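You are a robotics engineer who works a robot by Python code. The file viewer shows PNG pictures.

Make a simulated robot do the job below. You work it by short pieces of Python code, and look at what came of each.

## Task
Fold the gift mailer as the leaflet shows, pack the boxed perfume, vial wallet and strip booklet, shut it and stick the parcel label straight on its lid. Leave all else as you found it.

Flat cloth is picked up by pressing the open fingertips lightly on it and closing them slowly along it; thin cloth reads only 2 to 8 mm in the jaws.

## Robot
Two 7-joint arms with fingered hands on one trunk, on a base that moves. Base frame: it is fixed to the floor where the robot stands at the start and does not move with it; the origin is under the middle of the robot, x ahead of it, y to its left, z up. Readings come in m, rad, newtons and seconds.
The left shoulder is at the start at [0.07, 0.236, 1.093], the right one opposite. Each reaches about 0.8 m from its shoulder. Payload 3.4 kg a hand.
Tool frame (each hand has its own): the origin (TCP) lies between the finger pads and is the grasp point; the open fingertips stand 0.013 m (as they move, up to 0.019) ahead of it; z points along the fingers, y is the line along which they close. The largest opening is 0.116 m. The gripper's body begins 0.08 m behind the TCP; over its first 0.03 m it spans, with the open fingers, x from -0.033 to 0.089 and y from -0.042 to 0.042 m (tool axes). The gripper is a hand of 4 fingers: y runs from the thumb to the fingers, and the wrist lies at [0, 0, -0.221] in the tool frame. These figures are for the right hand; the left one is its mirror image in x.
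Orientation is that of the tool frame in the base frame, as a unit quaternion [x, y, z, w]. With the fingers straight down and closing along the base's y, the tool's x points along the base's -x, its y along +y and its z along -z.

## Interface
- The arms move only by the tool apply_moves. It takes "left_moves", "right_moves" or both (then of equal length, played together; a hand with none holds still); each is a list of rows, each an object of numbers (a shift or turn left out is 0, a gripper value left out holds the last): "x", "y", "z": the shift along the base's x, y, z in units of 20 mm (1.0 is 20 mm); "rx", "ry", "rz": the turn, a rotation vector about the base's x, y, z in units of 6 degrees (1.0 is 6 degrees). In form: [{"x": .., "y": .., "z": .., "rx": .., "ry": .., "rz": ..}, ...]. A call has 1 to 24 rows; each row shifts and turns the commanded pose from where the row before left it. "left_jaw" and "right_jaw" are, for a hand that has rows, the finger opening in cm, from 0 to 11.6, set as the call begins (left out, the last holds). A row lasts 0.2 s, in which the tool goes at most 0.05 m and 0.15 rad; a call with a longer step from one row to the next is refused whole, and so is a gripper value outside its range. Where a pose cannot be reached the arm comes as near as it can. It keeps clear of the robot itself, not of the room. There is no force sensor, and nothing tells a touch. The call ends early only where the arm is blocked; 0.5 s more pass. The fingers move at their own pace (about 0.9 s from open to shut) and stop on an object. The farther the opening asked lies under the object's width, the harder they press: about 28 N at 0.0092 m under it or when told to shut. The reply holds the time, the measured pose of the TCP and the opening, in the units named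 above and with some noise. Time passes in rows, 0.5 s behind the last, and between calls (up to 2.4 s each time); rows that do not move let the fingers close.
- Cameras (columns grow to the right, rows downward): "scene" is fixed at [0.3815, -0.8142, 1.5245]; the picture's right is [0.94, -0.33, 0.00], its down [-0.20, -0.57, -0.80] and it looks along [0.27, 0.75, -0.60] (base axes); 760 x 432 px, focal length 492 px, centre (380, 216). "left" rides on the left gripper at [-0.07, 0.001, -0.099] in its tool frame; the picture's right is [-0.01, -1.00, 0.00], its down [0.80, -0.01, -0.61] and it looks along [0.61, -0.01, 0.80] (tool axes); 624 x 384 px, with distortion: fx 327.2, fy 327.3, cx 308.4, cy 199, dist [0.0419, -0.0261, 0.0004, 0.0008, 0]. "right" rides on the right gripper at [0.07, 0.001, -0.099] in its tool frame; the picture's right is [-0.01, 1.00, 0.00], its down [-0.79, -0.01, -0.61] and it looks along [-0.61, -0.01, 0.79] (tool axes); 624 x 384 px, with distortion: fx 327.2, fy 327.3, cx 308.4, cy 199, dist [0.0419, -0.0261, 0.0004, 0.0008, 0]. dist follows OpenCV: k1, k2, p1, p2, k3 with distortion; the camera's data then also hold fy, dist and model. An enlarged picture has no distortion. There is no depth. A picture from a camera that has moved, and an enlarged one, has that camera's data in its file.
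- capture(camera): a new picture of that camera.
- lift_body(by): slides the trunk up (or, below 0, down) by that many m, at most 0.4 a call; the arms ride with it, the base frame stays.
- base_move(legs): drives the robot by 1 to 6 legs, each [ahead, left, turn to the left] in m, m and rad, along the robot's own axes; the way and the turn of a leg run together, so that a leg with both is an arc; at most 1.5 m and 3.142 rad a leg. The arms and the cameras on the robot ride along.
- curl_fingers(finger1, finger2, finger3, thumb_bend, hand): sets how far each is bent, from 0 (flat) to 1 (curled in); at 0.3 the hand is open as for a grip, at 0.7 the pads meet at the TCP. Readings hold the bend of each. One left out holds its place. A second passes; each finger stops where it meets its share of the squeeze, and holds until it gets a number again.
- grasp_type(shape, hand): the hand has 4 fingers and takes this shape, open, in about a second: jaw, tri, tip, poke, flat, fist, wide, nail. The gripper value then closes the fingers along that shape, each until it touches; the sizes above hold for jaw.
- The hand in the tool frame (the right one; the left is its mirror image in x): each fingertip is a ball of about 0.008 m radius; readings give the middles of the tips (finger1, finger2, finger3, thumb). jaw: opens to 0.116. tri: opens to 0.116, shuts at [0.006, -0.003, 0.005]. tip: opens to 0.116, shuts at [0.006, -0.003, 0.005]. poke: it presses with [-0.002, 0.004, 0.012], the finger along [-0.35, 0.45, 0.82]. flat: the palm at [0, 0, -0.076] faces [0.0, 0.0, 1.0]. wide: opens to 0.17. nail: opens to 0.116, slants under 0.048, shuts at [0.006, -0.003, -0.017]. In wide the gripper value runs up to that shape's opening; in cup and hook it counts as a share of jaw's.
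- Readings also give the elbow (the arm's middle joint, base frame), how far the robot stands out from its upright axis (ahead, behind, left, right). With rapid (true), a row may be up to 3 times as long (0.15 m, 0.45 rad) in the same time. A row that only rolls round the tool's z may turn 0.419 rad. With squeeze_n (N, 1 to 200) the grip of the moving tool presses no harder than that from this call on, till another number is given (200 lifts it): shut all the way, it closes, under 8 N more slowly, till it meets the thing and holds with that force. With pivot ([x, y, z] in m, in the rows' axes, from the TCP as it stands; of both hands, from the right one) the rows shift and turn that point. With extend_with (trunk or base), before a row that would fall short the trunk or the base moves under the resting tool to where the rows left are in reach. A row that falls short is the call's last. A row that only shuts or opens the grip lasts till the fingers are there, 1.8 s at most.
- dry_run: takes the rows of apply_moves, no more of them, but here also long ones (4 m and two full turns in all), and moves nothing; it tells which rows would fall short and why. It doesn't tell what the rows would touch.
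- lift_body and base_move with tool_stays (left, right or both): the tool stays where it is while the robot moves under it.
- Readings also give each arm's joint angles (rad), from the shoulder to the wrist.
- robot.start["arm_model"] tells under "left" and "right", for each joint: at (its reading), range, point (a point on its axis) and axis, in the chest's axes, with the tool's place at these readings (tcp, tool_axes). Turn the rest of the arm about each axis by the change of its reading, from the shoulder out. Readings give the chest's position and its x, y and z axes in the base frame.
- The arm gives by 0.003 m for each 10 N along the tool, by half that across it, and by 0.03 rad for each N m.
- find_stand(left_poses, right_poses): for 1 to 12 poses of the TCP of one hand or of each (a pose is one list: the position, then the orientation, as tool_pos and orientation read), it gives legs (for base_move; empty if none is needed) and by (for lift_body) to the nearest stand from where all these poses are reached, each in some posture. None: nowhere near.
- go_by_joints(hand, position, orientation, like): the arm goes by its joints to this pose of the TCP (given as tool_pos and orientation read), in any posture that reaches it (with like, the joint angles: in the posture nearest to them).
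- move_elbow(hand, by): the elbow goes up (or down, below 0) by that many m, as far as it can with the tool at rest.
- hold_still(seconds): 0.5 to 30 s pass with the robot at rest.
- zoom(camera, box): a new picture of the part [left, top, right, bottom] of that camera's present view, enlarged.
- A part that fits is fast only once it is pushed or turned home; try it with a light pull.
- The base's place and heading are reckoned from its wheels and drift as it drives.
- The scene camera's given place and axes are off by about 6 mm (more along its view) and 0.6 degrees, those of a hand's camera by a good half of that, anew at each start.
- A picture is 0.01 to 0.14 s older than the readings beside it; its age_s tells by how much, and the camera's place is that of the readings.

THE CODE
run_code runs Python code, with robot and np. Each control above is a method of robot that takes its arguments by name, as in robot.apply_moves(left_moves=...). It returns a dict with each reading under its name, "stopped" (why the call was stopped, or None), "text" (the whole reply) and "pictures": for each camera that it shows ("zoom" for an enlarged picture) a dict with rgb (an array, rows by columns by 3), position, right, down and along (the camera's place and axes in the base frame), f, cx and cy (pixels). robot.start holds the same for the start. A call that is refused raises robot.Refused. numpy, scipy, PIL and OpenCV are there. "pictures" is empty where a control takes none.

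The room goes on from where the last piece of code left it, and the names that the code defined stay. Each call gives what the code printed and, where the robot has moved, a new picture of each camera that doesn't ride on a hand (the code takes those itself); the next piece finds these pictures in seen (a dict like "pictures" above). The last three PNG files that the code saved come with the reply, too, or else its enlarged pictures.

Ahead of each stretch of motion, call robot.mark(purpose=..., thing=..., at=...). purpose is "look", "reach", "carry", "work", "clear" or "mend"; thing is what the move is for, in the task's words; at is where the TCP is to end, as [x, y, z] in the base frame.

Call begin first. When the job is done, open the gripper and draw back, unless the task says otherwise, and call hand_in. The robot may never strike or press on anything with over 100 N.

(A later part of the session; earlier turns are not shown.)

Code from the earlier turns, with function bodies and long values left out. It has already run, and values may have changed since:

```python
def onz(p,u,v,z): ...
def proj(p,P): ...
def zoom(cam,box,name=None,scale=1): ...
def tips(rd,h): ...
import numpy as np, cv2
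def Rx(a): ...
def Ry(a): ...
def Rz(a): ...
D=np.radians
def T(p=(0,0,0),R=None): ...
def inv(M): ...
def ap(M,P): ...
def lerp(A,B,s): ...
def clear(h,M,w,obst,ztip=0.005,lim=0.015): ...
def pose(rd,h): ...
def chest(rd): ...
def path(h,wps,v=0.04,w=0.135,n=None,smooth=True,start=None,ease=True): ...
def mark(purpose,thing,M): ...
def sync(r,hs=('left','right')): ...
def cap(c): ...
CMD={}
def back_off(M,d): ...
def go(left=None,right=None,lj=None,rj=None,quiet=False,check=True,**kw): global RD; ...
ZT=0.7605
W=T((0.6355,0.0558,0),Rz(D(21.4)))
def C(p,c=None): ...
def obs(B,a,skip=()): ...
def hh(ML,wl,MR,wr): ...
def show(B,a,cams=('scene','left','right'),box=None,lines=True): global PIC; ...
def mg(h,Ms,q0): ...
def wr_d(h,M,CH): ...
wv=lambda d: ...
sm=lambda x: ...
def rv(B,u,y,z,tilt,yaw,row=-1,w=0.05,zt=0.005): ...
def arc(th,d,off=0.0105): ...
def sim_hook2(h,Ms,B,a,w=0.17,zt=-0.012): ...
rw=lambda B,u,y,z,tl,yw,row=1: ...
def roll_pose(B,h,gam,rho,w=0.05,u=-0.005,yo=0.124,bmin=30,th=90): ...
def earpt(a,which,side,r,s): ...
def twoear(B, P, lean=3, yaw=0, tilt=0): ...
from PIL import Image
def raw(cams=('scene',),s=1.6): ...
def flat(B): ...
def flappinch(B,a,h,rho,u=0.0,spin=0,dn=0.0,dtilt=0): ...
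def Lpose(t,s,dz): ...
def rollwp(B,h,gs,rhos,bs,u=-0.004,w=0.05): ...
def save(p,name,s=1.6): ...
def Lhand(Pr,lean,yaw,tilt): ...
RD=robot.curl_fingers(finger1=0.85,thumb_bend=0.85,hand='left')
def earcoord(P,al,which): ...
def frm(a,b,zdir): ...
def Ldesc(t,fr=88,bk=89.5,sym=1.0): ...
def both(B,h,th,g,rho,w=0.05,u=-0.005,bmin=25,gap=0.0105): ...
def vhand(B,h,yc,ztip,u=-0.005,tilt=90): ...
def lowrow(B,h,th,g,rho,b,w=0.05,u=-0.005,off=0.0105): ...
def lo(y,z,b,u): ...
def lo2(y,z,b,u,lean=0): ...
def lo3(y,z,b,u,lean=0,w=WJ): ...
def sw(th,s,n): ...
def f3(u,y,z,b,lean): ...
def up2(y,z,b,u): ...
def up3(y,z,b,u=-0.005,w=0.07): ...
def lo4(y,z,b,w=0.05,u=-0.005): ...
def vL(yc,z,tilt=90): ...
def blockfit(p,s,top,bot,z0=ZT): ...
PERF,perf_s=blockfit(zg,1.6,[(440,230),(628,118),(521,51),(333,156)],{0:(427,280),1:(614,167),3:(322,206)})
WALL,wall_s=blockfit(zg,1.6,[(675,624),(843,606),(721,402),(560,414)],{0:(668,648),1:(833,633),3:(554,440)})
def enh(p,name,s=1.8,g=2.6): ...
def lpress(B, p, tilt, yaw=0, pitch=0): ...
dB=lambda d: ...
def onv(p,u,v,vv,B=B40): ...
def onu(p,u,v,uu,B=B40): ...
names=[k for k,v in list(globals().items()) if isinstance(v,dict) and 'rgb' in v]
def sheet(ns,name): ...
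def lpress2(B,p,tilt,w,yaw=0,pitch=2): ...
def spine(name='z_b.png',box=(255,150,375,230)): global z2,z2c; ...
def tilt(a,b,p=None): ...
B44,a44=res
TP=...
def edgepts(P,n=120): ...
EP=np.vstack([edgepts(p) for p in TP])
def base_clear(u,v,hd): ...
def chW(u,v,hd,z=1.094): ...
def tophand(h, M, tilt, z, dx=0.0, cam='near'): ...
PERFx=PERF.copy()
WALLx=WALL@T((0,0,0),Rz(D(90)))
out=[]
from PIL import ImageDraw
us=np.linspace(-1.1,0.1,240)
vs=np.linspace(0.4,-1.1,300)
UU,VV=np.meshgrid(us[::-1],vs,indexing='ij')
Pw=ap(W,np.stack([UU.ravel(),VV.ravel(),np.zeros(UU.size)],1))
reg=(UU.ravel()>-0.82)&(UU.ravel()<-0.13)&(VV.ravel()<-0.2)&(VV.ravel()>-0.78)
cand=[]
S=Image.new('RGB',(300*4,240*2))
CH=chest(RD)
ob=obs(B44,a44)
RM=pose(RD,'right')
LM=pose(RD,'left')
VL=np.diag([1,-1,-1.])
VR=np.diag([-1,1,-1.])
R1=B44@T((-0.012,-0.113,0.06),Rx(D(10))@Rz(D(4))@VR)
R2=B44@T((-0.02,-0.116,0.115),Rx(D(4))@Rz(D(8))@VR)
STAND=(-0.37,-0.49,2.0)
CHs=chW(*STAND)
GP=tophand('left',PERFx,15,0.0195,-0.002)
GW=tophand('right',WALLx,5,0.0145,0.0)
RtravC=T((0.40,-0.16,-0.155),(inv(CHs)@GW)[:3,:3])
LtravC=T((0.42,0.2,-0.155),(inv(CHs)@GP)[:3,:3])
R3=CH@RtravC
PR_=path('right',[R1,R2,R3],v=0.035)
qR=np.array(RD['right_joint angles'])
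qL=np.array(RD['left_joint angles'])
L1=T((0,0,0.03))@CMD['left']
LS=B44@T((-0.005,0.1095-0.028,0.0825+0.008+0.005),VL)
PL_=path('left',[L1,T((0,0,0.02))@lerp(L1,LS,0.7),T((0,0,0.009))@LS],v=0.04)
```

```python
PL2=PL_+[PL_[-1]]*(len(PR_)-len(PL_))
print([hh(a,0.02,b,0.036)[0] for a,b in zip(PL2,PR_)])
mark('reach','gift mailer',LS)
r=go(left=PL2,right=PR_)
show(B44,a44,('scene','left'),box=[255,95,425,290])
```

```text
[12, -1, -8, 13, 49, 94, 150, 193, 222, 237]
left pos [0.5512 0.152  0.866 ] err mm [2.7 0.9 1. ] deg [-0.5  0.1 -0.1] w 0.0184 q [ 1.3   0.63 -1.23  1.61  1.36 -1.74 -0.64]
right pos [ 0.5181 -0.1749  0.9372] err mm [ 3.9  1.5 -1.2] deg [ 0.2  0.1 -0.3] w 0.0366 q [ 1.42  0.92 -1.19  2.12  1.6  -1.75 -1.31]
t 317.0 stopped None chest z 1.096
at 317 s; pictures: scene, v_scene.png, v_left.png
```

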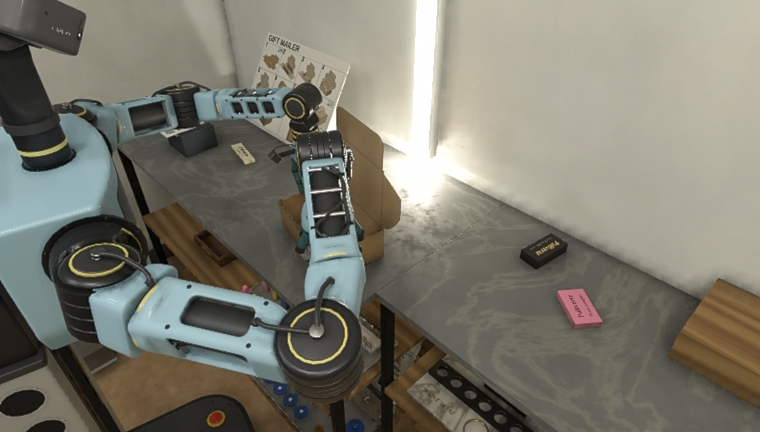

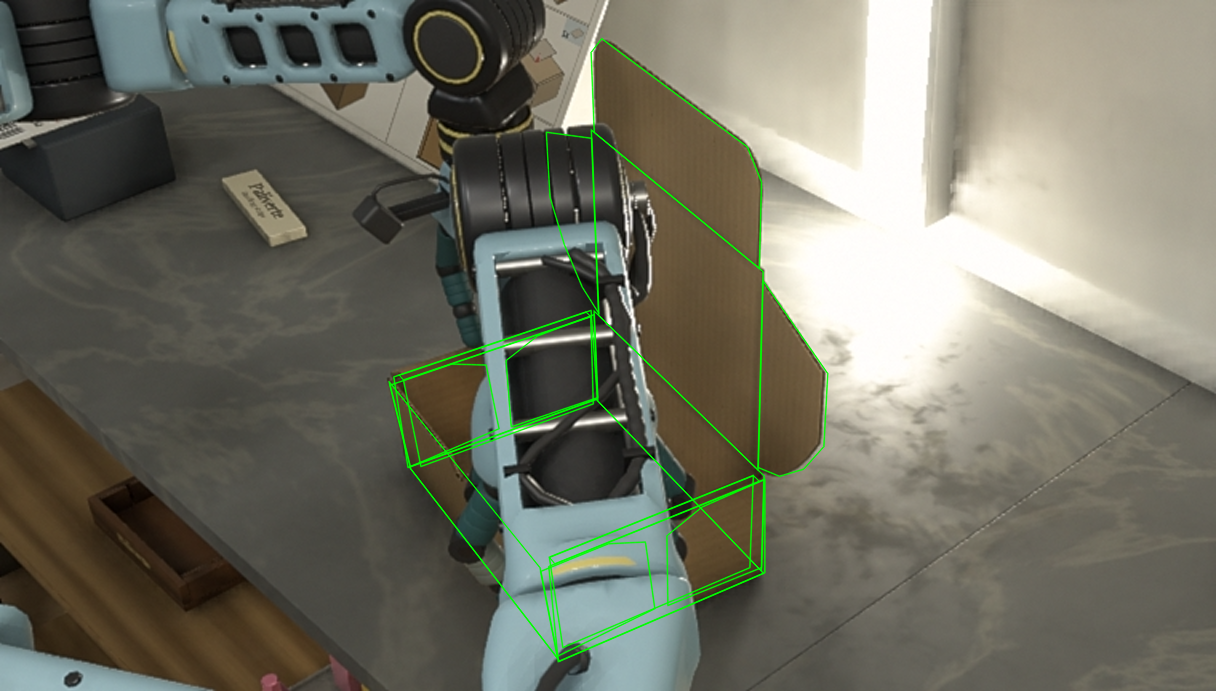

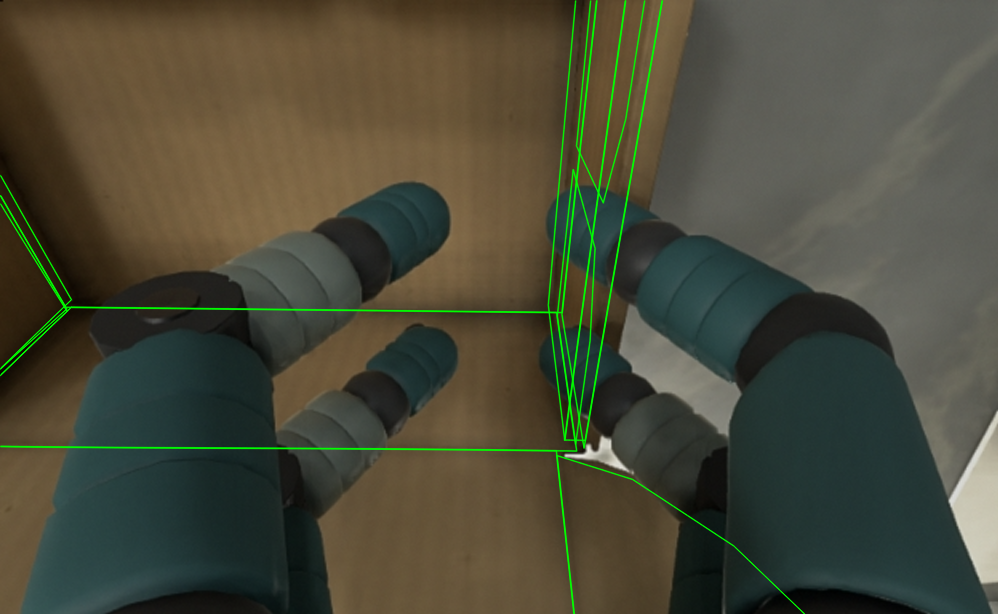

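```python
z2=zoom('left',[330,0,480,130]); enh(z2,'z_a.png'); z2c=C(z2,'left')
z3=zoom('left',[335,255,405,300]); enh(z3,'z_b.png'); z3c=C(z3,'left')
```

```text
at 317 s; pictures: z_a.png, z_b.png
```

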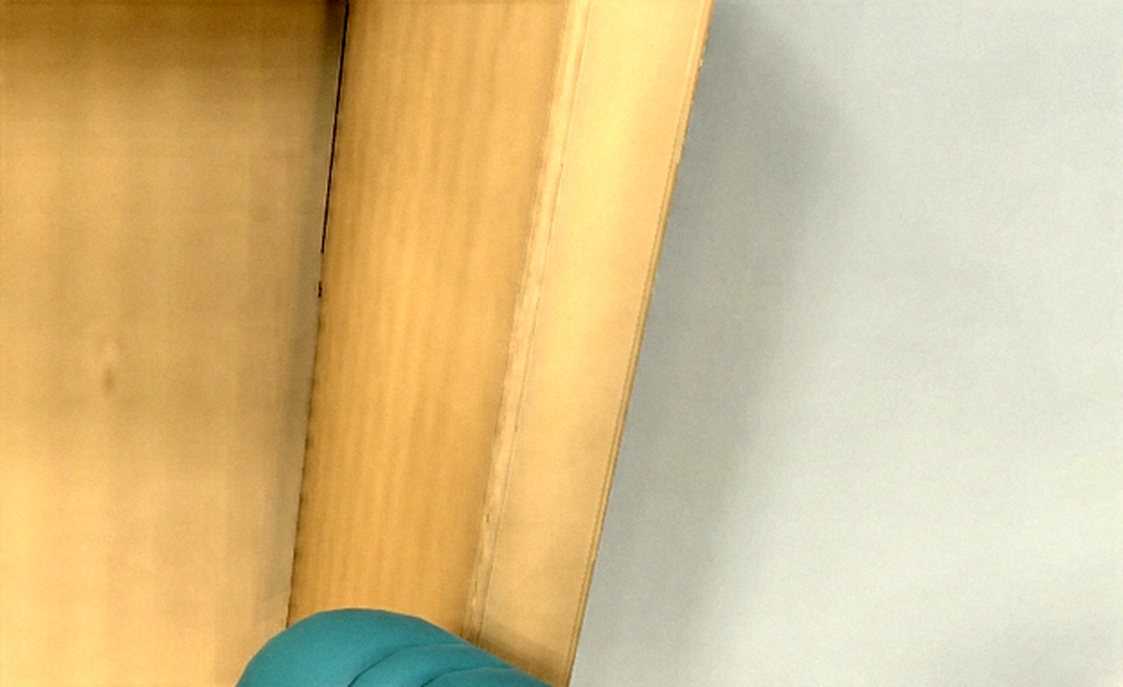

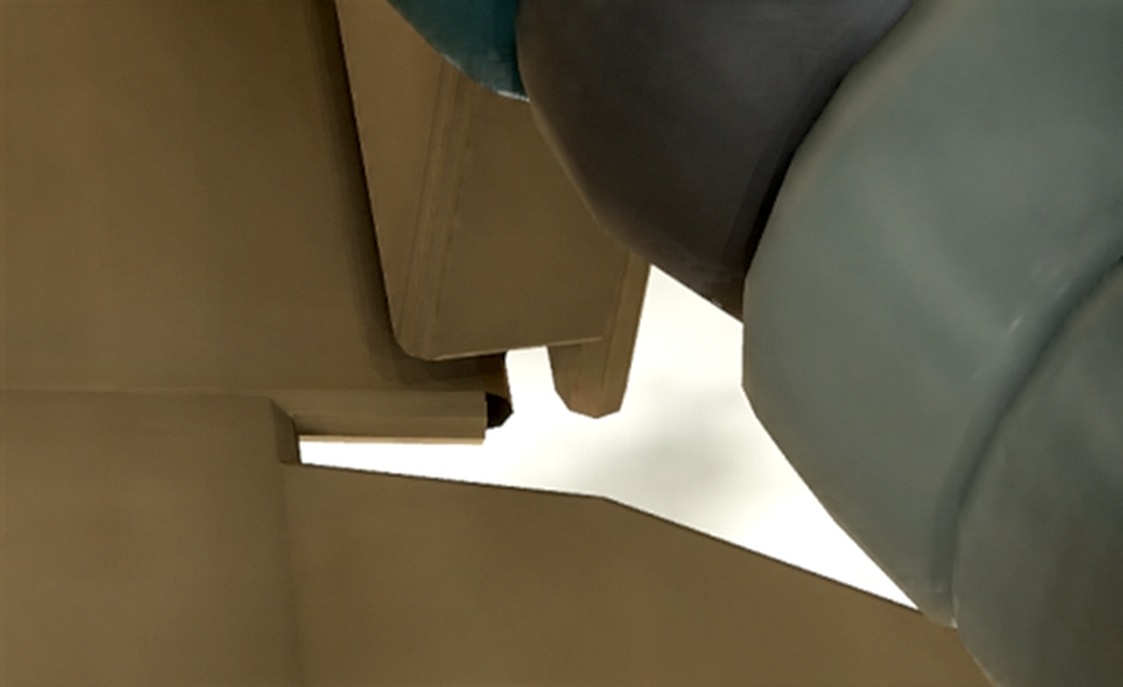

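```python
f=lambda p,u,v,z: np.round(ap(inv(B44),onz(p,u/1.8,v/1.8,ZT+z)),4)
print('ridge',f(z2c,583,0,0.081),f(z2c,480,635,0.081),f(z3c,425,360,0.081))
print('outer',f(z2c,714,0,0.080),f(z2c,570,685,0.080),f(z3c,625,400,0.080))
print('foot',f(z2c,347,0,0.002),f(z2c,288,620,0.002))
print('wing crease',f(z3c,290,465,0.083),'backTop',f(z3c,500,410,0.079))
g=lambda p,u,v,uu: np.round(onu(p,u/1.8,v/1.8,uu,B44),4)
print('spine end',g(z3c,432,360,0.0716),g(z3c,601,338,0.0716))
```

```text
ridge [-0.0578  0.1128  0.081 ] [-0.0188  0.113   0.081 ] [0.0731 0.112  0.081 ]
outer [-0.0578  0.1207  0.08  ] [-0.0145  0.1204  0.08  ] [0.0764 0.1198 0.08  ]
foot [-0.0495  0.1103  0.002 ] [0.0138 0.1103 0.002 ]
wing crease [0.0765 0.1073 0.083 ] backTop [0.0783 0.1156 0.079 ]
spine end [0.0716 0.112  0.0822] [0.0716 0.1181 0.0812]
at 317 s; pictures: none, as the robot has not moved
```

```python
LS=B44@T((-0.008,0.0850,0.0955),VL)
Ms=[T((0,0,z))@LS for z in (0.007,0.002,-0.002,-0.006,-0.009)]
mark('work','gift mailer',Ms[-1])
r=go(left=Ms,lj=0.04)
print(np.round(ap(inv(B44),tips(RD,'left')),4),RD['left_bend'])
show(B44,a44,('left',),lines=False)
z=zoom('scene',[270,192,300,212]); enh(z,'z_b.png')
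```

```text
left pos [0.5454 0.1528 0.8543] err mm [ 0.6 -1.1  7.3] deg [ 0.3  0.2 -0.4] w 0.0403 q [ 1.27  0.64 -1.24  1.63  1.34 -1.73 -0.64]
t 318.5 stopped None chest z 1.0951
[[-0.0271  0.056   0.0888]
 [ 0.0115  0.0554  0.0896]
 [ 0.0111  0.1118  0.0898]
 [-0.0256  0.1113  0.0899]] [0.56, 0.56, 0.56, 0.56]
at 319 s; pictures: scene, v_left.png, z_b.png
```

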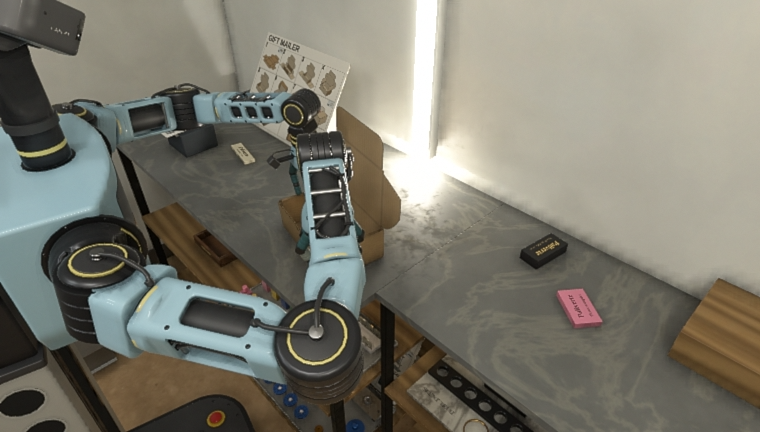

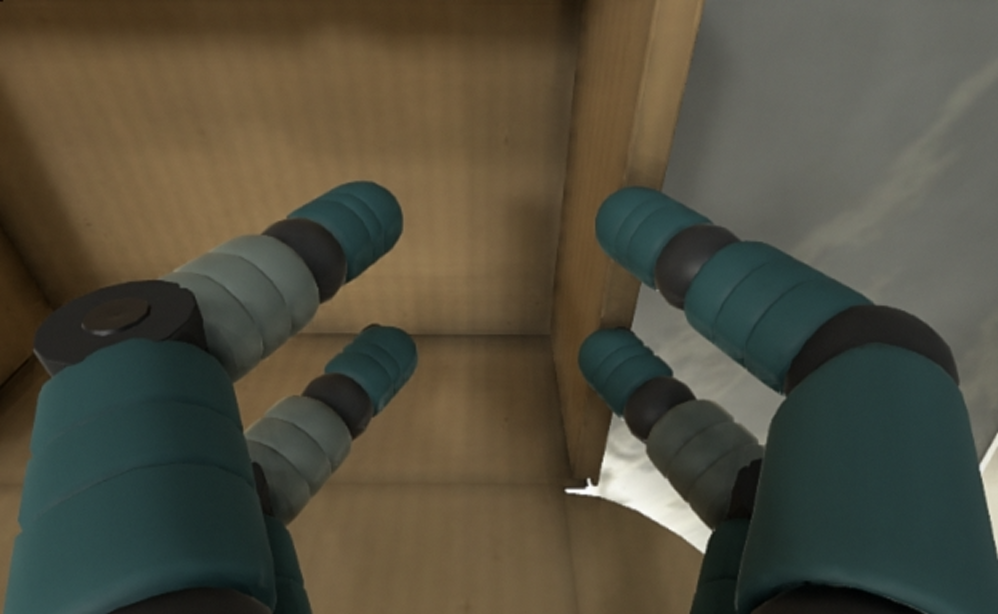

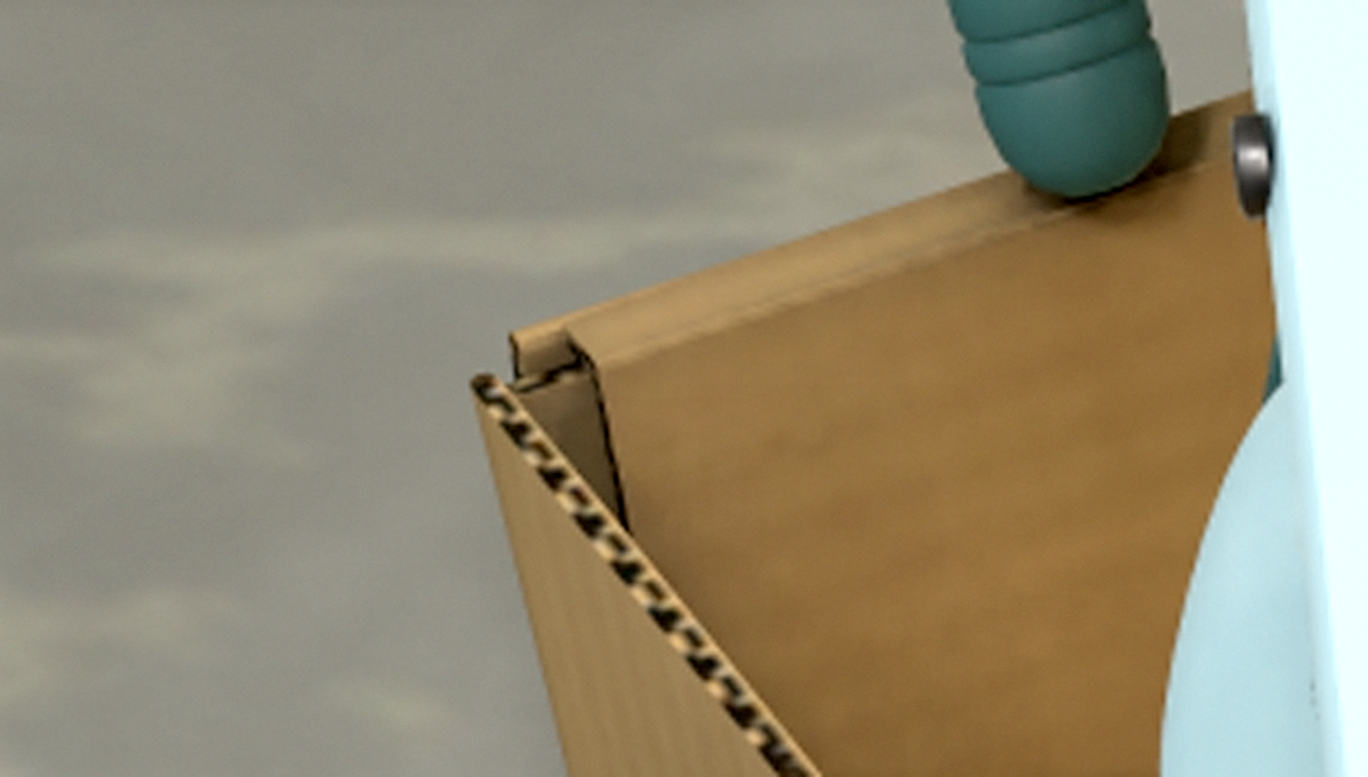

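```python
def gate(left=None,right=None,wl=0.04,wr=0.04,ob=None,lim=8,verbose=False):
    n=max(len(left or []),len(right or [])); ok=True
    Ls=left or [CMD['left']]*n; Rs=right or [CMD['right']]*n
    d=[hh(a,wl,b,wr)[0] for a,b in zip(Ls,Rs)]
    if min(d)<lim: ok=False; print('hands close',d)
    if ob is not None:
        for h,Ms,w in (('left',left,wl),('right',right,wr)):
            for i,M in enumerate(Ms or []):
                c=clear(h,M,w,ob,lim=lim/1000)
                if c: print(h,i,c); ok=False
    return ok
CH=chest(RD)
L1=T((0,0,0.03))@CMD['left']; L3=CH@LtravC
PL_=path('left',[L1,L3],v=0.035)
print(len(PL_),mg('left',PL_,np.array(RD['left_joint angles']))[0], gate(left=PL_,wl=0.05,ob=obs(B44,a44)))
def legs_to(targets,start=None):
    x,y,th=start if start is not None else RD['robot x, y, heading']
    out=[]
    for (u,v,hd) in targets:
        P=ap(W,[u,v,0]); th2=D(hd)+np.arctan2(W[1,0],W[0,0]); dth=th2-th
        d=Rz(-th)[:2,:2]@(P[:2]-[x,y])
        if abs(dth)>1e-6:
            V=np.array([[np.sin(dth),-(1-np.cos(dth))],[1-np.cos(dth),np.sin(dth)]])/dth; d=np.linalg.solve(V,d)
        out.append([round(float(d[0]),4),round(float(d[1]),4),round(float(dth),4)]); x,y,th=P[0],P[1],th2
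    return out
def sim_legs(legs,start=None,n=12):
    x,y,th=start if start is not None else RD['robot x, y, heading']; out=[]
    for a,l,t in legs:
        for i in range(n):
            d=Rz(th+t/n/2)[:2,:2]@np.array([a,l])/n; x+=d[0]; y+=d[1]; th+=t/n
            p=ap(inv(W),[x,y,0]); out.append((p[0],p[1],np.degrees(th-np.arctan2(W[1,0],W[0,0]))))
    return out
LEG=legs_to([(-0.52,-0.42,2.0),STAND]); print(LEG)
print([round(base_clear(*s),3) for s in sim_legs(LEG)])
```

```text
6 ['j6:0.47', 'j6:0.46', 'j6:0.46', 'j6:0.47', 'j4:0.37', 'j4:0.27'] True
[[0.0757, -0.4671, 0.1964], [0.1475, -0.0752, 0.0]]
[np.float64(0.06), np.float64(0.063), np.float64(0.065), np.float64(0.067), np.float64(0.068), np.float64(0.069), np.float64(0.069), np.float64(0.069), np.float64(0.068), np.float64(0.066), np.float64(0.069), np.float64(0.08), np.float64(0.073), np.float64(0.067), np.float64(0.062), np.float64(0.058), np.float64(0.056), np.float64(0.056), np.float64(0.056), np.float64(0.059), np.float64(0.063), np.float64(0.068), np.float64(0.072), np.float64(0.06)]
at 319 s; pictures: none, as the robot has not moved
```

```python
LtravC=T((0.44,0.17,-0.15),(inv(CHs)@GP)[:3,:3]); L3=CH@LtravC
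PL_=path('left',[T((0,0,0.03))@CMD['left'],L3],v=0.035)
assert gate(left=PL_,wl=0.05,ob=obs(B44,a44))
mark('clear','gift mailer',L3)
r=go(left=PL_,quiet=True)
print(mg('left',PL_[-1:],np.array(RD['left_joint angles']))[0], np.round(ap(inv(chest(RD)),RD['left_elbow']),3))
mark('reach','boxed perfume',GP)
r=robot.base_move(legs=LEG)
RD=r; sync(r); CH=chest(RD)
print(r['stopped'],RD['robot x, y, heading'],np.round((inv(W)@CH)[:3,3],3)); print(r['text'][-600:])
ps=cap('scene'); save(ps,'scene.png',1.8)
PIC['left']=C(cap('left'),'left'); PIC['right']=C(cap('right'),'right'); raw(('left','right'))
```

```text
['j4:0.37'] [ 0.251  0.438 -0.029]
None [0.4693, -0.5311, 0.415] [-0.367 -0.487  1.098]
.624, 0.78, 0.03, 0.033]
right_width: 0.0366
right_shape: wide
right_bend: [0.58, 0.58, 0.58, 0.57]
right_fingertips: [[0.0193, 0.0266, 0.0056], [-0.0194, 0.026, 0.0044], [-0.0191, -0.0262, 0.0037], [0.0193, -0.0262, 0.0037]]
right_joint angles: [1.426, 0.925, -1.213, 2.124, 1.604, -1.733, -1.312]
right_elbow: [0.8829, -0.8248, 1.0821]
trunk travel left (down, up): [-0.605, 0.335]
robot x, y, heading: [0.4693, -0.5311, 0.415]
stands out: [0.475, 0.263, 0.508, 0.507]
chest position: [0.4715, -0.5312, 1.0977]
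chest axes: [[0.9134, 0.407, -0.0021], [-0.407, 0.9134, -0.0002], [0.0019, 0.001, 1.0]]
at 325 s; pictures: scene, scene.png, raw_left.png, raw_right.png
```

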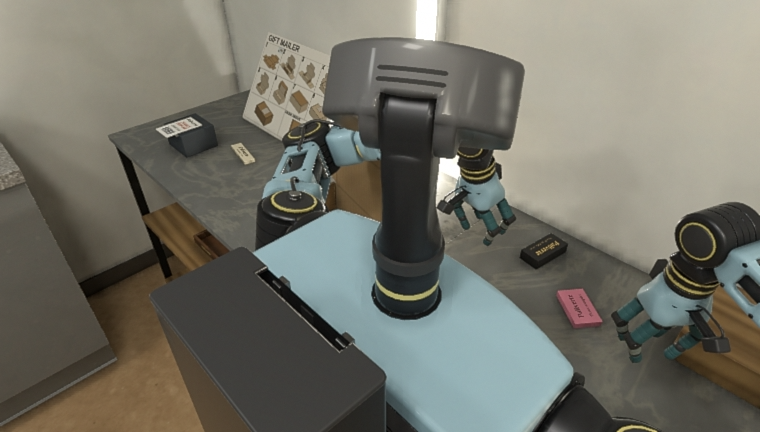

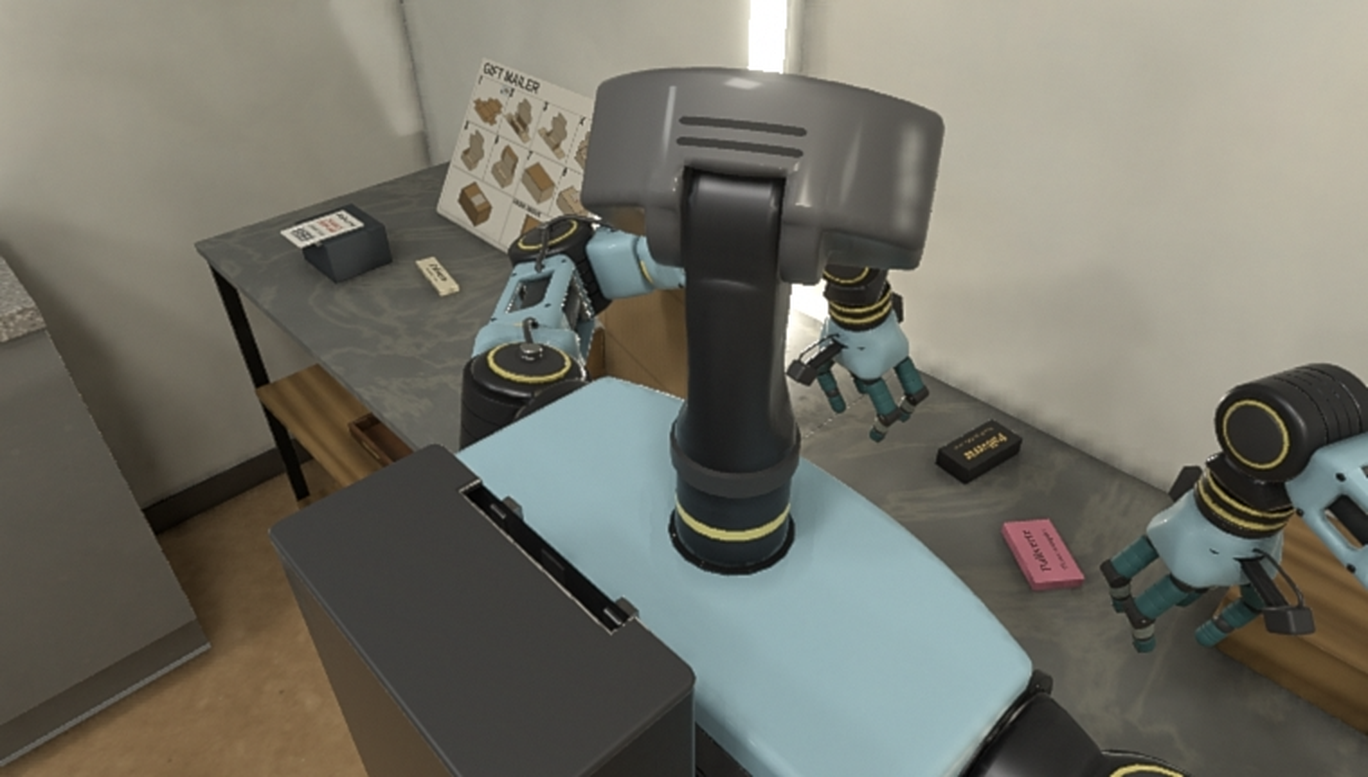

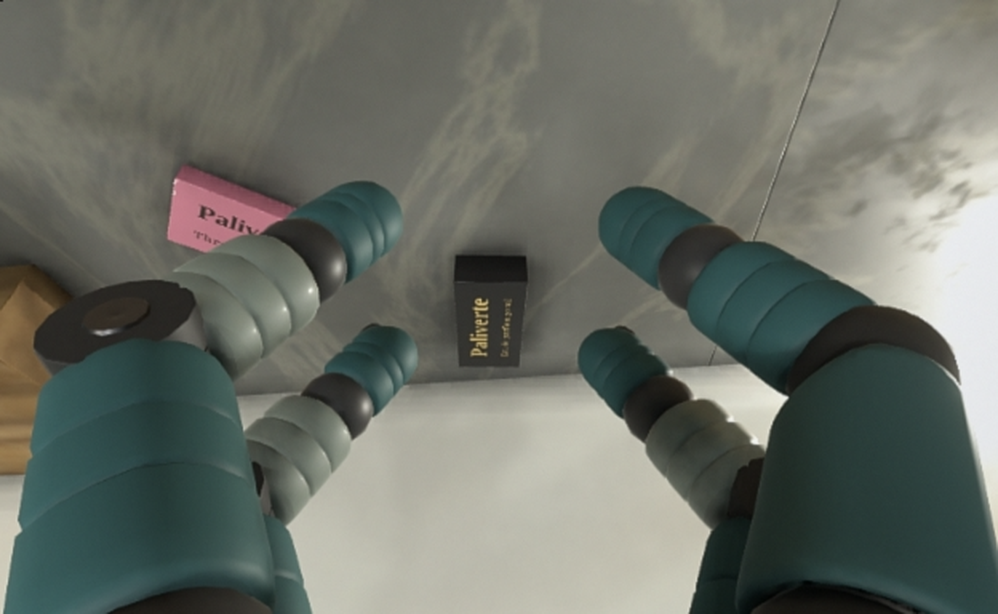

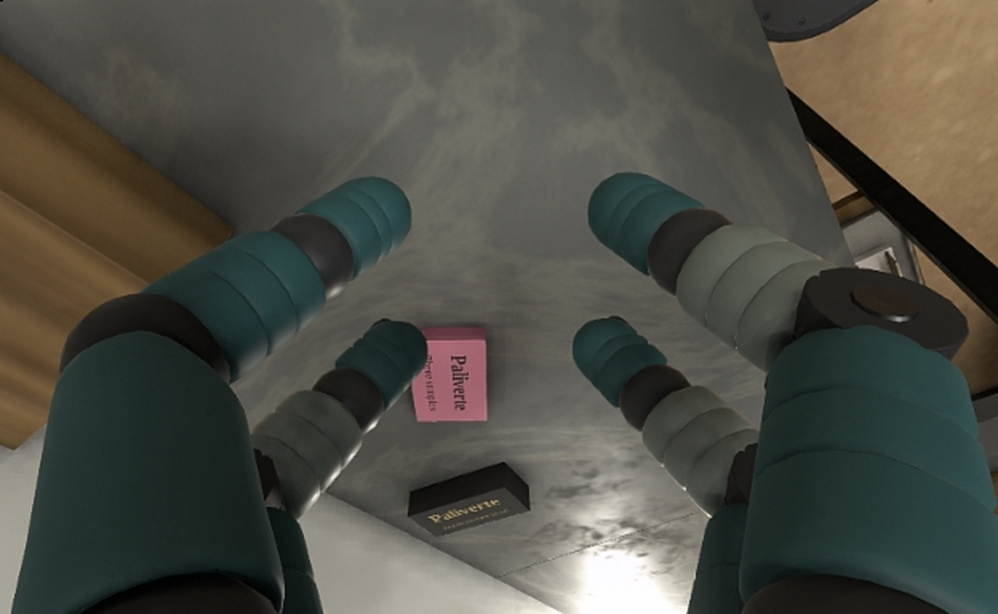

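```python
zp=zoom('left',[250,150,365,240]); enh(zp,'z_a.png'); zpc=C(zp,'left')
zw=zoom('right',[220,190,360,340]); save(zw,'z_b.png',1.8); zwc=C(zw,'right')
zlab=zoom('scene',[150,105,260,170]); save(zlab,'z_c.png',1.8); zlabc=C(zlab,'scene')
```

```text
at 325 s; pictures: z_a.png, z_b.png, z_c.png
```

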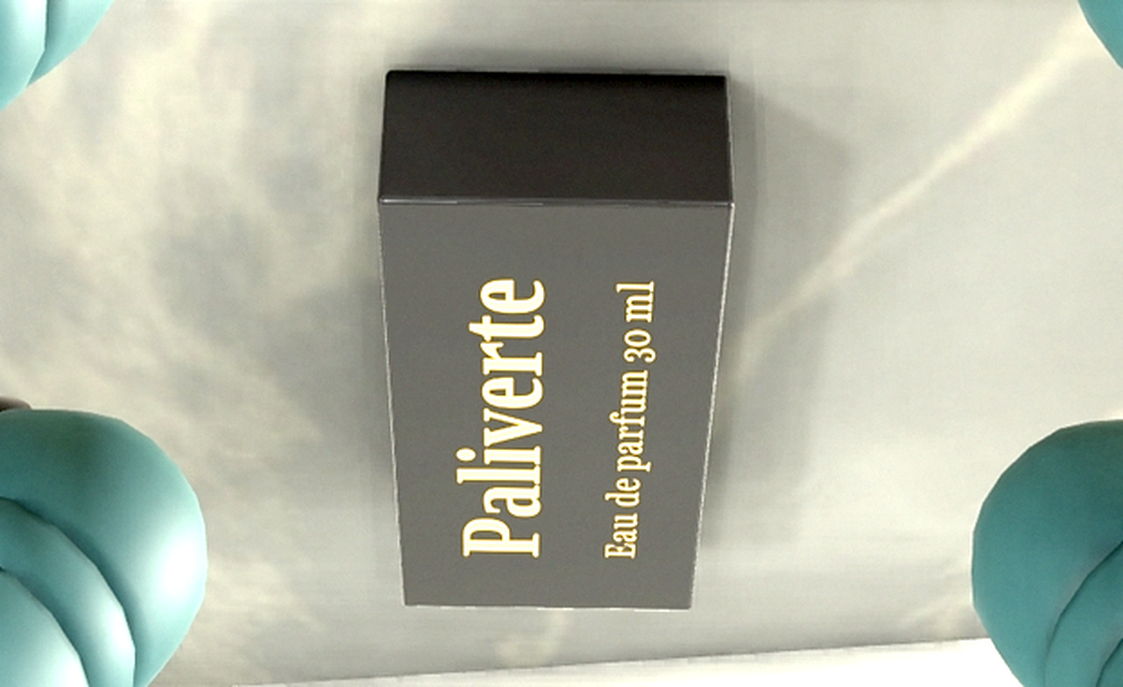

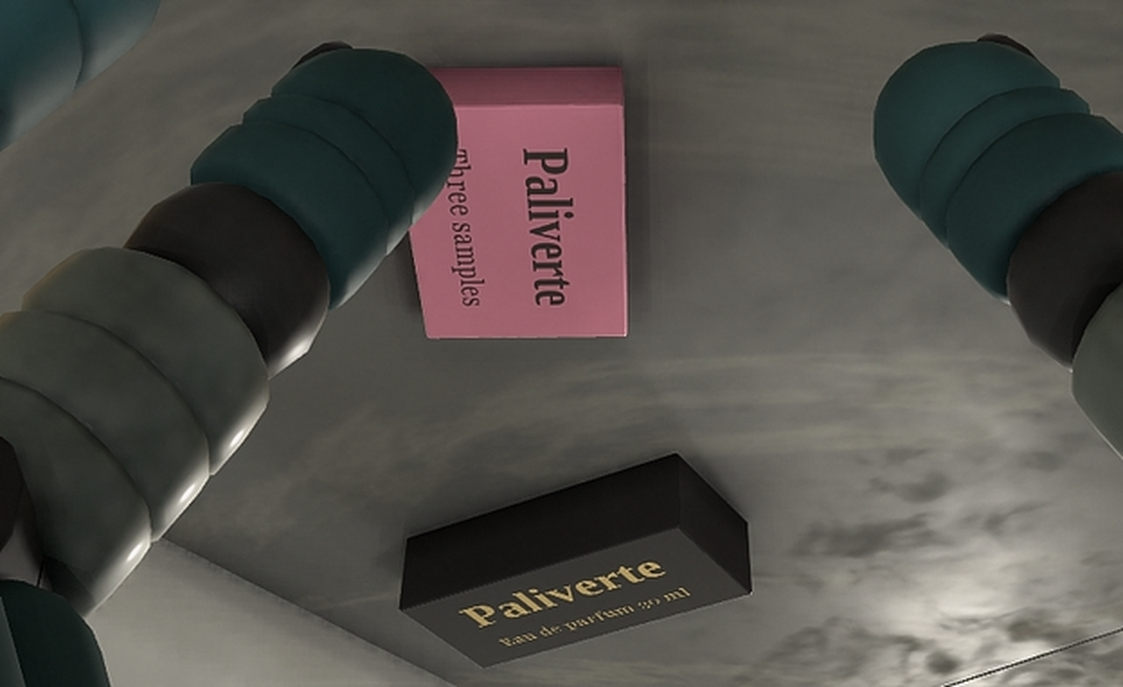

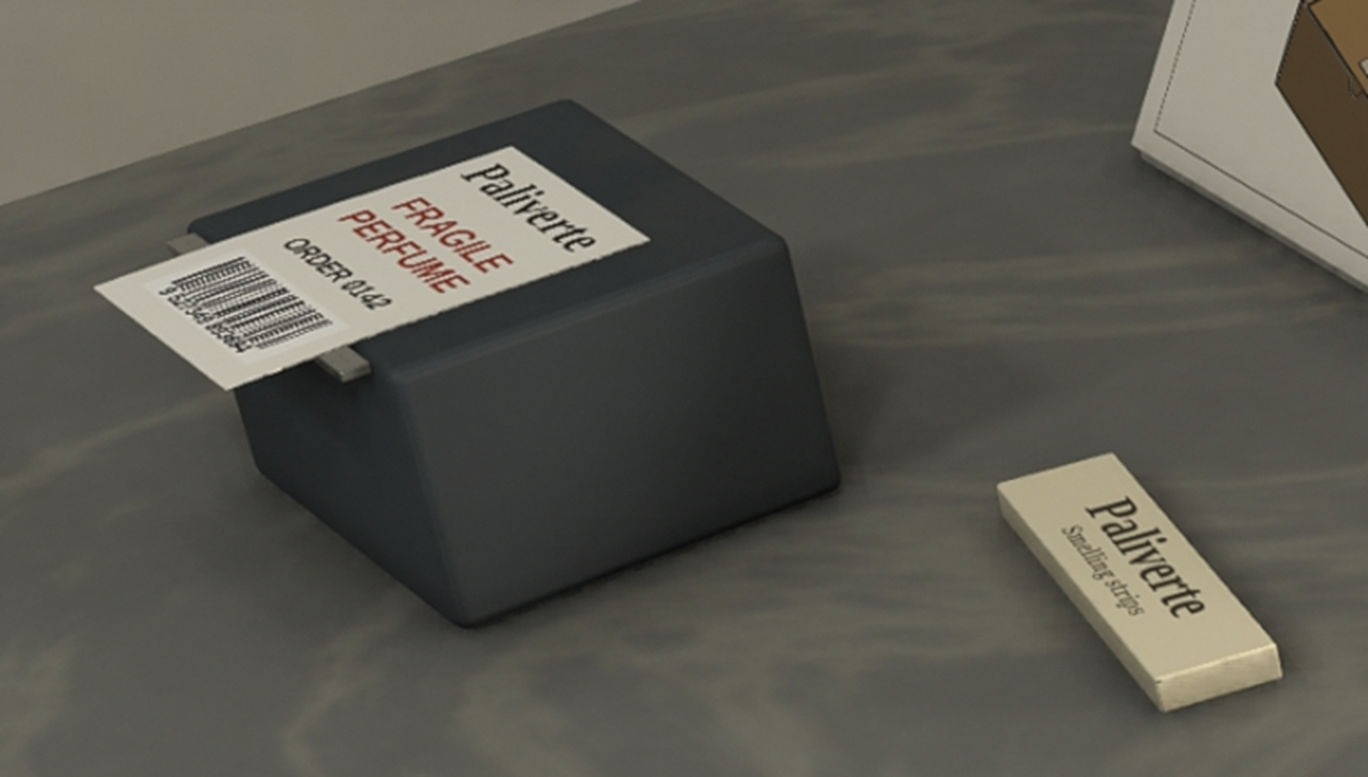

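```python
P1_,s1=blockfit(zpc,1.8,[(378,201),(405,605),(691,608),(734,205)],{0:(387,70),3:(727,75)})
P2_,s2_=blockfit(zwc,1.8,[(679,528),(400,609),(485,667),(751,592)],{0:(677,453),1:(407,537),3:(748,523)})
wp=[onz(zwc,u/1.8,v/1.8,ZT+0.012) for u,v in [(624,104),(627,336),(427,338)]]
e=wp[1]-wp[0]; cW=(wp[0]+wp[2])/2
print('wallet',np.round(ap(inv(W),cW),4),round(np.degrees(np.arctan2(e[1],e[0]))-21.4,1),round(np.linalg.norm(e),4),round(np.linalg.norm(wp[2]-wp[1]),4))
BOOK,book_s=blockfit(zlabc,1.8,[(1156,679),(1277,644),(1114,452),(997,484)],{0:(1162,712),1:(1282,677)})
DISP,disp_s=blockfit(zlabc,1.8,[(392,378),(790,236),(566,94),(180,222)],{0:(466,632),1:(845,487),3:(253,472)})
for z_ in (0.078,0.080,0.082):
    Lc=np.array([onz(zlabc,u/1.8,v/1.8,ZT+z_) for u,v in [(229,391),(650,239),(512,146),(93,286)]])
    print(z_,np.round(ap(inv(W),Lc),4).tolist(),np.round(np.linalg.norm(np.roll(Lc,-1,0)-Lc,axis=1),4))
```

```text
W centre [ 0.2867 -0.3172] yawW -5.3 size [0.1041 0.0496 0.0255] rms px 0.57
W centre [ 0.2894 -0.3154] yawW -5.2 size [0.1054 0.0496 0.0256] rms px 1.08
wallet [ 0.1995 -0.4618  0.7725] 55.1 0.0916 0.0561
W centre [-0.0122  0.555 ] yawW -8.4 size [0.0316 0.1185 0.0095] rms px 0.32
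W centre [-0.101   0.7144] yawW 3.4 size [0.1086 0.1192 0.073 ] rms px 0.84
0.078 [[-0.1879, 0.6615, 0.8385], [-0.0744, 0.6705, 0.8385], [-0.0783, 0.7457, 0.8385], [-0.1919, 0.7393, 0.8385]] [0.1139 0.0752 0.1138 0.0779]
0.08 [[-0.1889, 0.6574, 0.8405], [-0.0758, 0.6664, 0.8405], [-0.0796, 0.7414, 0.8405], [-0.1929, 0.735, 0.8405]] [0.1135 0.075  0.1135 0.0777]
0.082 [[-0.19, 0.6534, 0.8425], [-0.0772, 0.6624, 0.8425], [-0.081, 0.7371, 0.8425], [-0.194, 0.7307, 0.8425]] [0.1132 0.0748 0.1131 0.0774]
at 325 s; pictures: none, as the robot has not moved
```

```python
PERFx=W@T((0.2872,-0.3170,ZT),Rz(D(-5.3))); WALLx=W@T((0.1995,-0.4620,ZT),Rz(D(55.1)))
GP=tophand('left',PERFx,15,0.0205,-0.002); GW=tophand('right',WALLx,4,0.0155,0.0)
print(round(wr_d('left',GP,CH),3),round(wr_d('right',GW,CH),3),hh(GP,0.072,GW,0.078))
upL=back_off(GP,0.05); upL=T((0,0,0.05))@wv((-0.008,0,0))@GP; upR=T((0,0,0.05))@GW
PL_=path('left',[upL,GP],v=0.038); PR_=path('right',[upR,GW],v=0.038,n=len(PL_))
mL,qs=mg('left',PL_,np.array(RD['left_joint angles'])); print(len(PL_),mL); print(mg('right',PR_,np.array(RD['right_joint angles']))[0])
print([np.round(ap(inv(W),M[:3,3]),3).tolist() for M in PL_])
ok=gate(PL_,PR_,0.072,0.078,{k:v for k,v in obs(B44,a44).items() if not k.startswith('table')},lim=15); print(ok)
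if ok:
    mark('reach','boxed perfume and vial wallet',GP)
    r=go(left=PL_,right=PR_,lj=0.072,rj=0.078)
    print(np.round(ap(inv(PERFx),tips(RD,'left')),4)); print(np.round(ap(inv(WALLx),tips(RD,'right')),4))
    PIC['left']=C(cap('left'),'left'); PIC['right']=C(cap('right'),'right'); raw(('left','right'))
```

```text
0.552 0.547 (66, 'body', 'pod')
9 ['j4:0.47', 'j6:0.53', 'j6:0.55', 'j6:0.57', 'j6:0.59', 'j6:0.62', 'j6:0.66', 'j2:0.70', 'j2:0.66']
['j6:0.46', 'j6:0.48', 'j6:0.49', 'j6:0.49', 'j6:0.50', 'j6:0.50', 'j6:0.51', 'j2:0.48', 'j2:0.46', 'j2:0.44']
[[0.088, -0.299, 0.945], [0.124, -0.303, 0.94], [0.16, -0.306, 0.93], [0.195, -0.31, 0.916], [0.227, -0.313, 0.896], [0.254, -0.315, 0.871], [0.274, -0.317, 0.839], [0.283, -0.317, 0.803], [0.285, -0.317, 0.781]]
True
left pos [ 1.0149 -0.1368  0.7969] err mm [-1.7 -1.7 15.9] deg [ 2.6  1.2 -0.3] w 0.0723 q [ 1.28  0.24 -1.3   0.84  1.08 -1.32 -1.13]
right pos [ 0.9881 -0.3034  0.7744] err mm [-1.7 -1.8 -1.6] deg [ 0.   0.1 -0.2] w 0.0772 q [ 1.3   0.04 -1.45  0.88  1.3  -1.41 -1.65]
t 328.6 stopped None chest z 1.1017
[[-0.0216 -0.0444  0.025 ]
 [ 0.0159 -0.0442  0.0344]
 [ 0.015   0.043   0.039 ]
 [-0.0212  0.0447  0.0287]]
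[[-0.0199  0.0499  0.0079]
 [ 0.0175  0.0479  0.0099]
 [ 0.0171 -0.0462  0.011 ]
 [-0.0206 -0.0462  0.0078]]
at 329 s; pictures: scene, raw_left.png, raw_right.png
```

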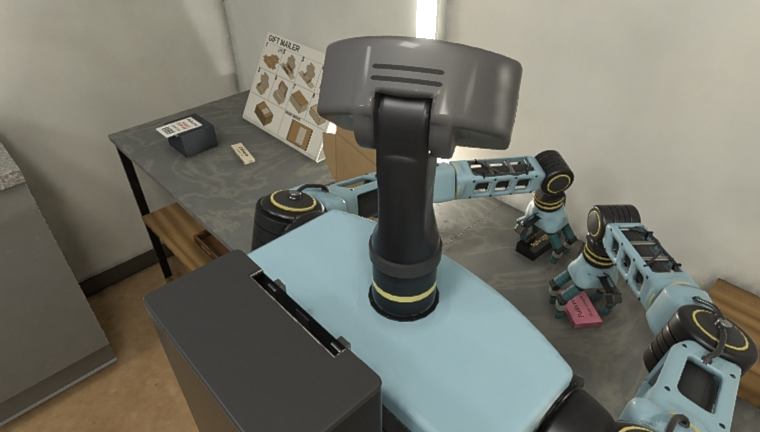

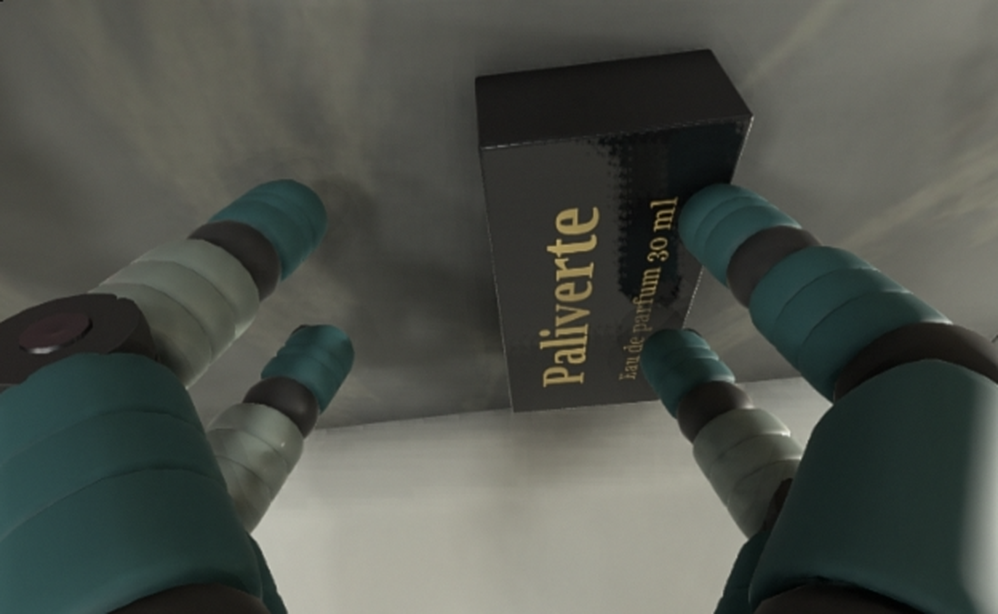

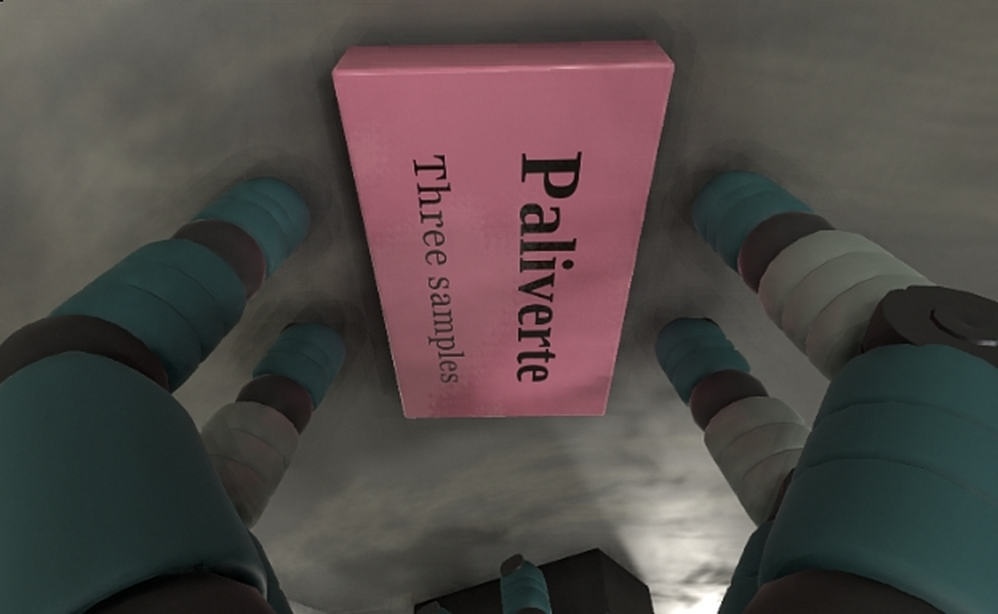

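```python
z=zoom('scene',[495,195,615,275]); save(z,'z_a.png',1.8); zc=C(z,'scene')
P3_,s3=blockfit(PIC['left'],1.6,[(481,149),(513,412),(657,402),(753,114)],{0:(476,77),3:(711,48)})
print(np.round((inv(PERFx)@P3_)[:3,3],4))
print(RD['text'])
```

```text
W centre [ 0.3024 -0.2932] yawW 0.2 size [0.1049 0.049  0.0252] rms px 1.18
[0.013  0.0251 0.    ]
clock: 328.6
left_tool_pos: [1.0149, -0.1368, 0.7969]
left_orientation: [0.983, 0.133, 0.122, -0.042]
left_width: 0.0723
left_shape: wide
left_bend: [0.45, 0.45, 0.45, 0.45]
left_fingertips: [[-0.019, 0.0439, 0.0046], [0.0197, 0.043, 0.005], [0.0184, -0.0443, 0.0044], [-0.0193, -0.0453, 0.0053]]
left_joint angles: [1.283, 0.244, -1.295, 0.841, 1.077, -1.323, -1.134]
left_elbow: [0.6623, -0.1429, 1.0304]
right_tool_pos: [0.9881, -0.3034, 0.7744]
right_orientation: [-0.617, 0.786, 0.022, 0.027]
right_width: 0.0772
right_shape: wide
right_bend: [0.43, 0.43, 0.43, 0.43]
right_fingertips: [[0.0183, 0.0486, 0.0048], [-0.0192, 0.0467, 0.0054], [-0.0192, -0.0474, 0.0042], [0.0186, -0.0475, 0.0048]]
right_joint angles: [1.299, 0.042, -1.45, 0.878, 1.299, -1.408, -1.651]
right_elbow: [0.8656, -0.5937, 1.0307]
left joints allow a turn about the tool's z of: [1.92, -4.363]
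right joints allow a turn about the tool's z of: [4.712, -1.222]
trunk travel left (down, up): [-0.605, 0.335]
robot x, y, heading: [0.4693, -0.531, 0.415]
stands out: [0.695, 0.263, 0.347, 0.295]
chest position: [0.467, -0.5317, 1.1017]
chest axes: [[0.9134, 0.4071, 0.0023], [-0.4071, 0.9134, 0.0011], [-0.0016, -0.002, 1.0]]
at 329 s; pictures: z_a.png
```

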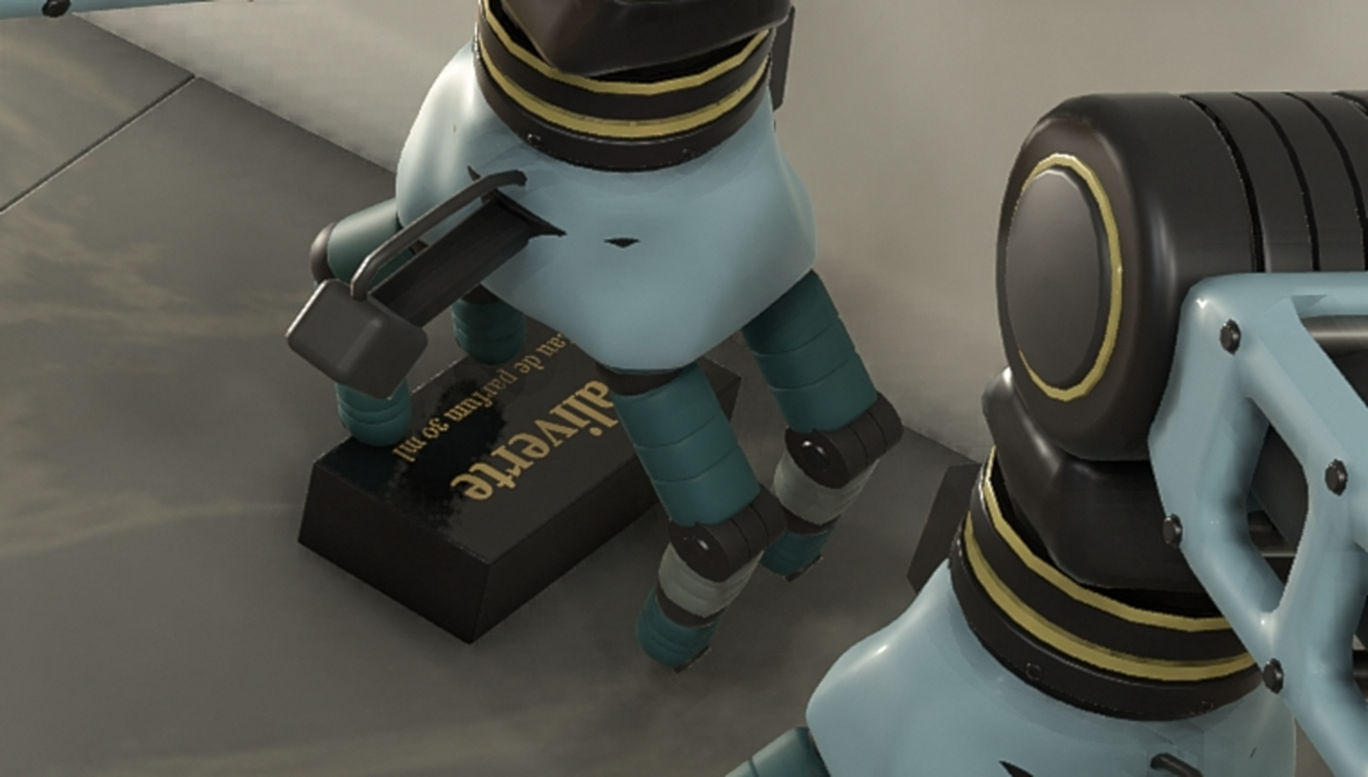

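```python
c=[onz(zc,u/1.8,v/1.8,ZT+0.025) for u,v in [(490,562),(740,378),(315,462)]]
print('scene says',np.round(ap(inv(W),(c[1]+c[2])/2),4))
PERFx=W@T((0.3024,-0.2932,ZT),Rz(D(0.2)))
GP=tophand('left',PERFx,17,0.021,-0.008); print(round(wr_d('left',GP,CH),3))
L0=CMD['left']
Ms=[T((0,0,0.016))@L0,T((0,0,0.028))@L0,T((0,0,0.028))@lerp(L0,GP,0.6),T((0,0,0.026))@GP]
print(mg('left',Ms+[GP],np.array(RD['left_joint angles']))[0])
mark('mend','boxed perfume',GP)
r=go(left=Ms,right=[CMD['right']]*4,rj=0.0,squeeze_n=10)
print(np.round(ap(inv(PERFx),tips(RD,'left')),4)); print(np.round(ap(inv(WALLx),tips(RD,'right')),4))
PIC['left']=C(cap('left'),'left'); PIC['right']=C(cap('right'),'right'); raw(('left','right'))
```

```text
scene says [ 0.3029 -0.2957  0.7855]
0.552
['j2:0.68', 'j2:0.69', 'j2:0.71', 'j2:0.72', 'j2:0.69']
left pos [ 1.0178 -0.1111  0.8069] err mm [ 1.2 -1.3 -0.6] deg [-0.3 -0.3 -0.3] w 0.0712 q [ 1.28  0.33 -1.25  0.91  1.07 -1.3  -1.06]
right pos [ 0.9916 -0.3012  0.7744] err mm [ 1.8  0.4 -1.6] deg [-0.1 -0.2 -0.2] w 0.0538 q [ 1.3   0.05 -1.45  0.9   1.3  -1.42 -1.64]
t 330.1 stopped None chest z 1.0998
[[-0.0244 -0.0455  0.0367]
 [ 0.0127 -0.0448  0.0477]
 [ 0.0118  0.0425  0.0473]
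 [-0.0242  0.0427  0.0364]]
[[-0.0174  0.035   0.0088]
 [ 0.0202  0.0334  0.0108]
 [ 0.0199 -0.037   0.0102]
 [-0.0175 -0.0357  0.0083]]
at 330 s; pictures: scene, raw_left.png, raw_right.png
```

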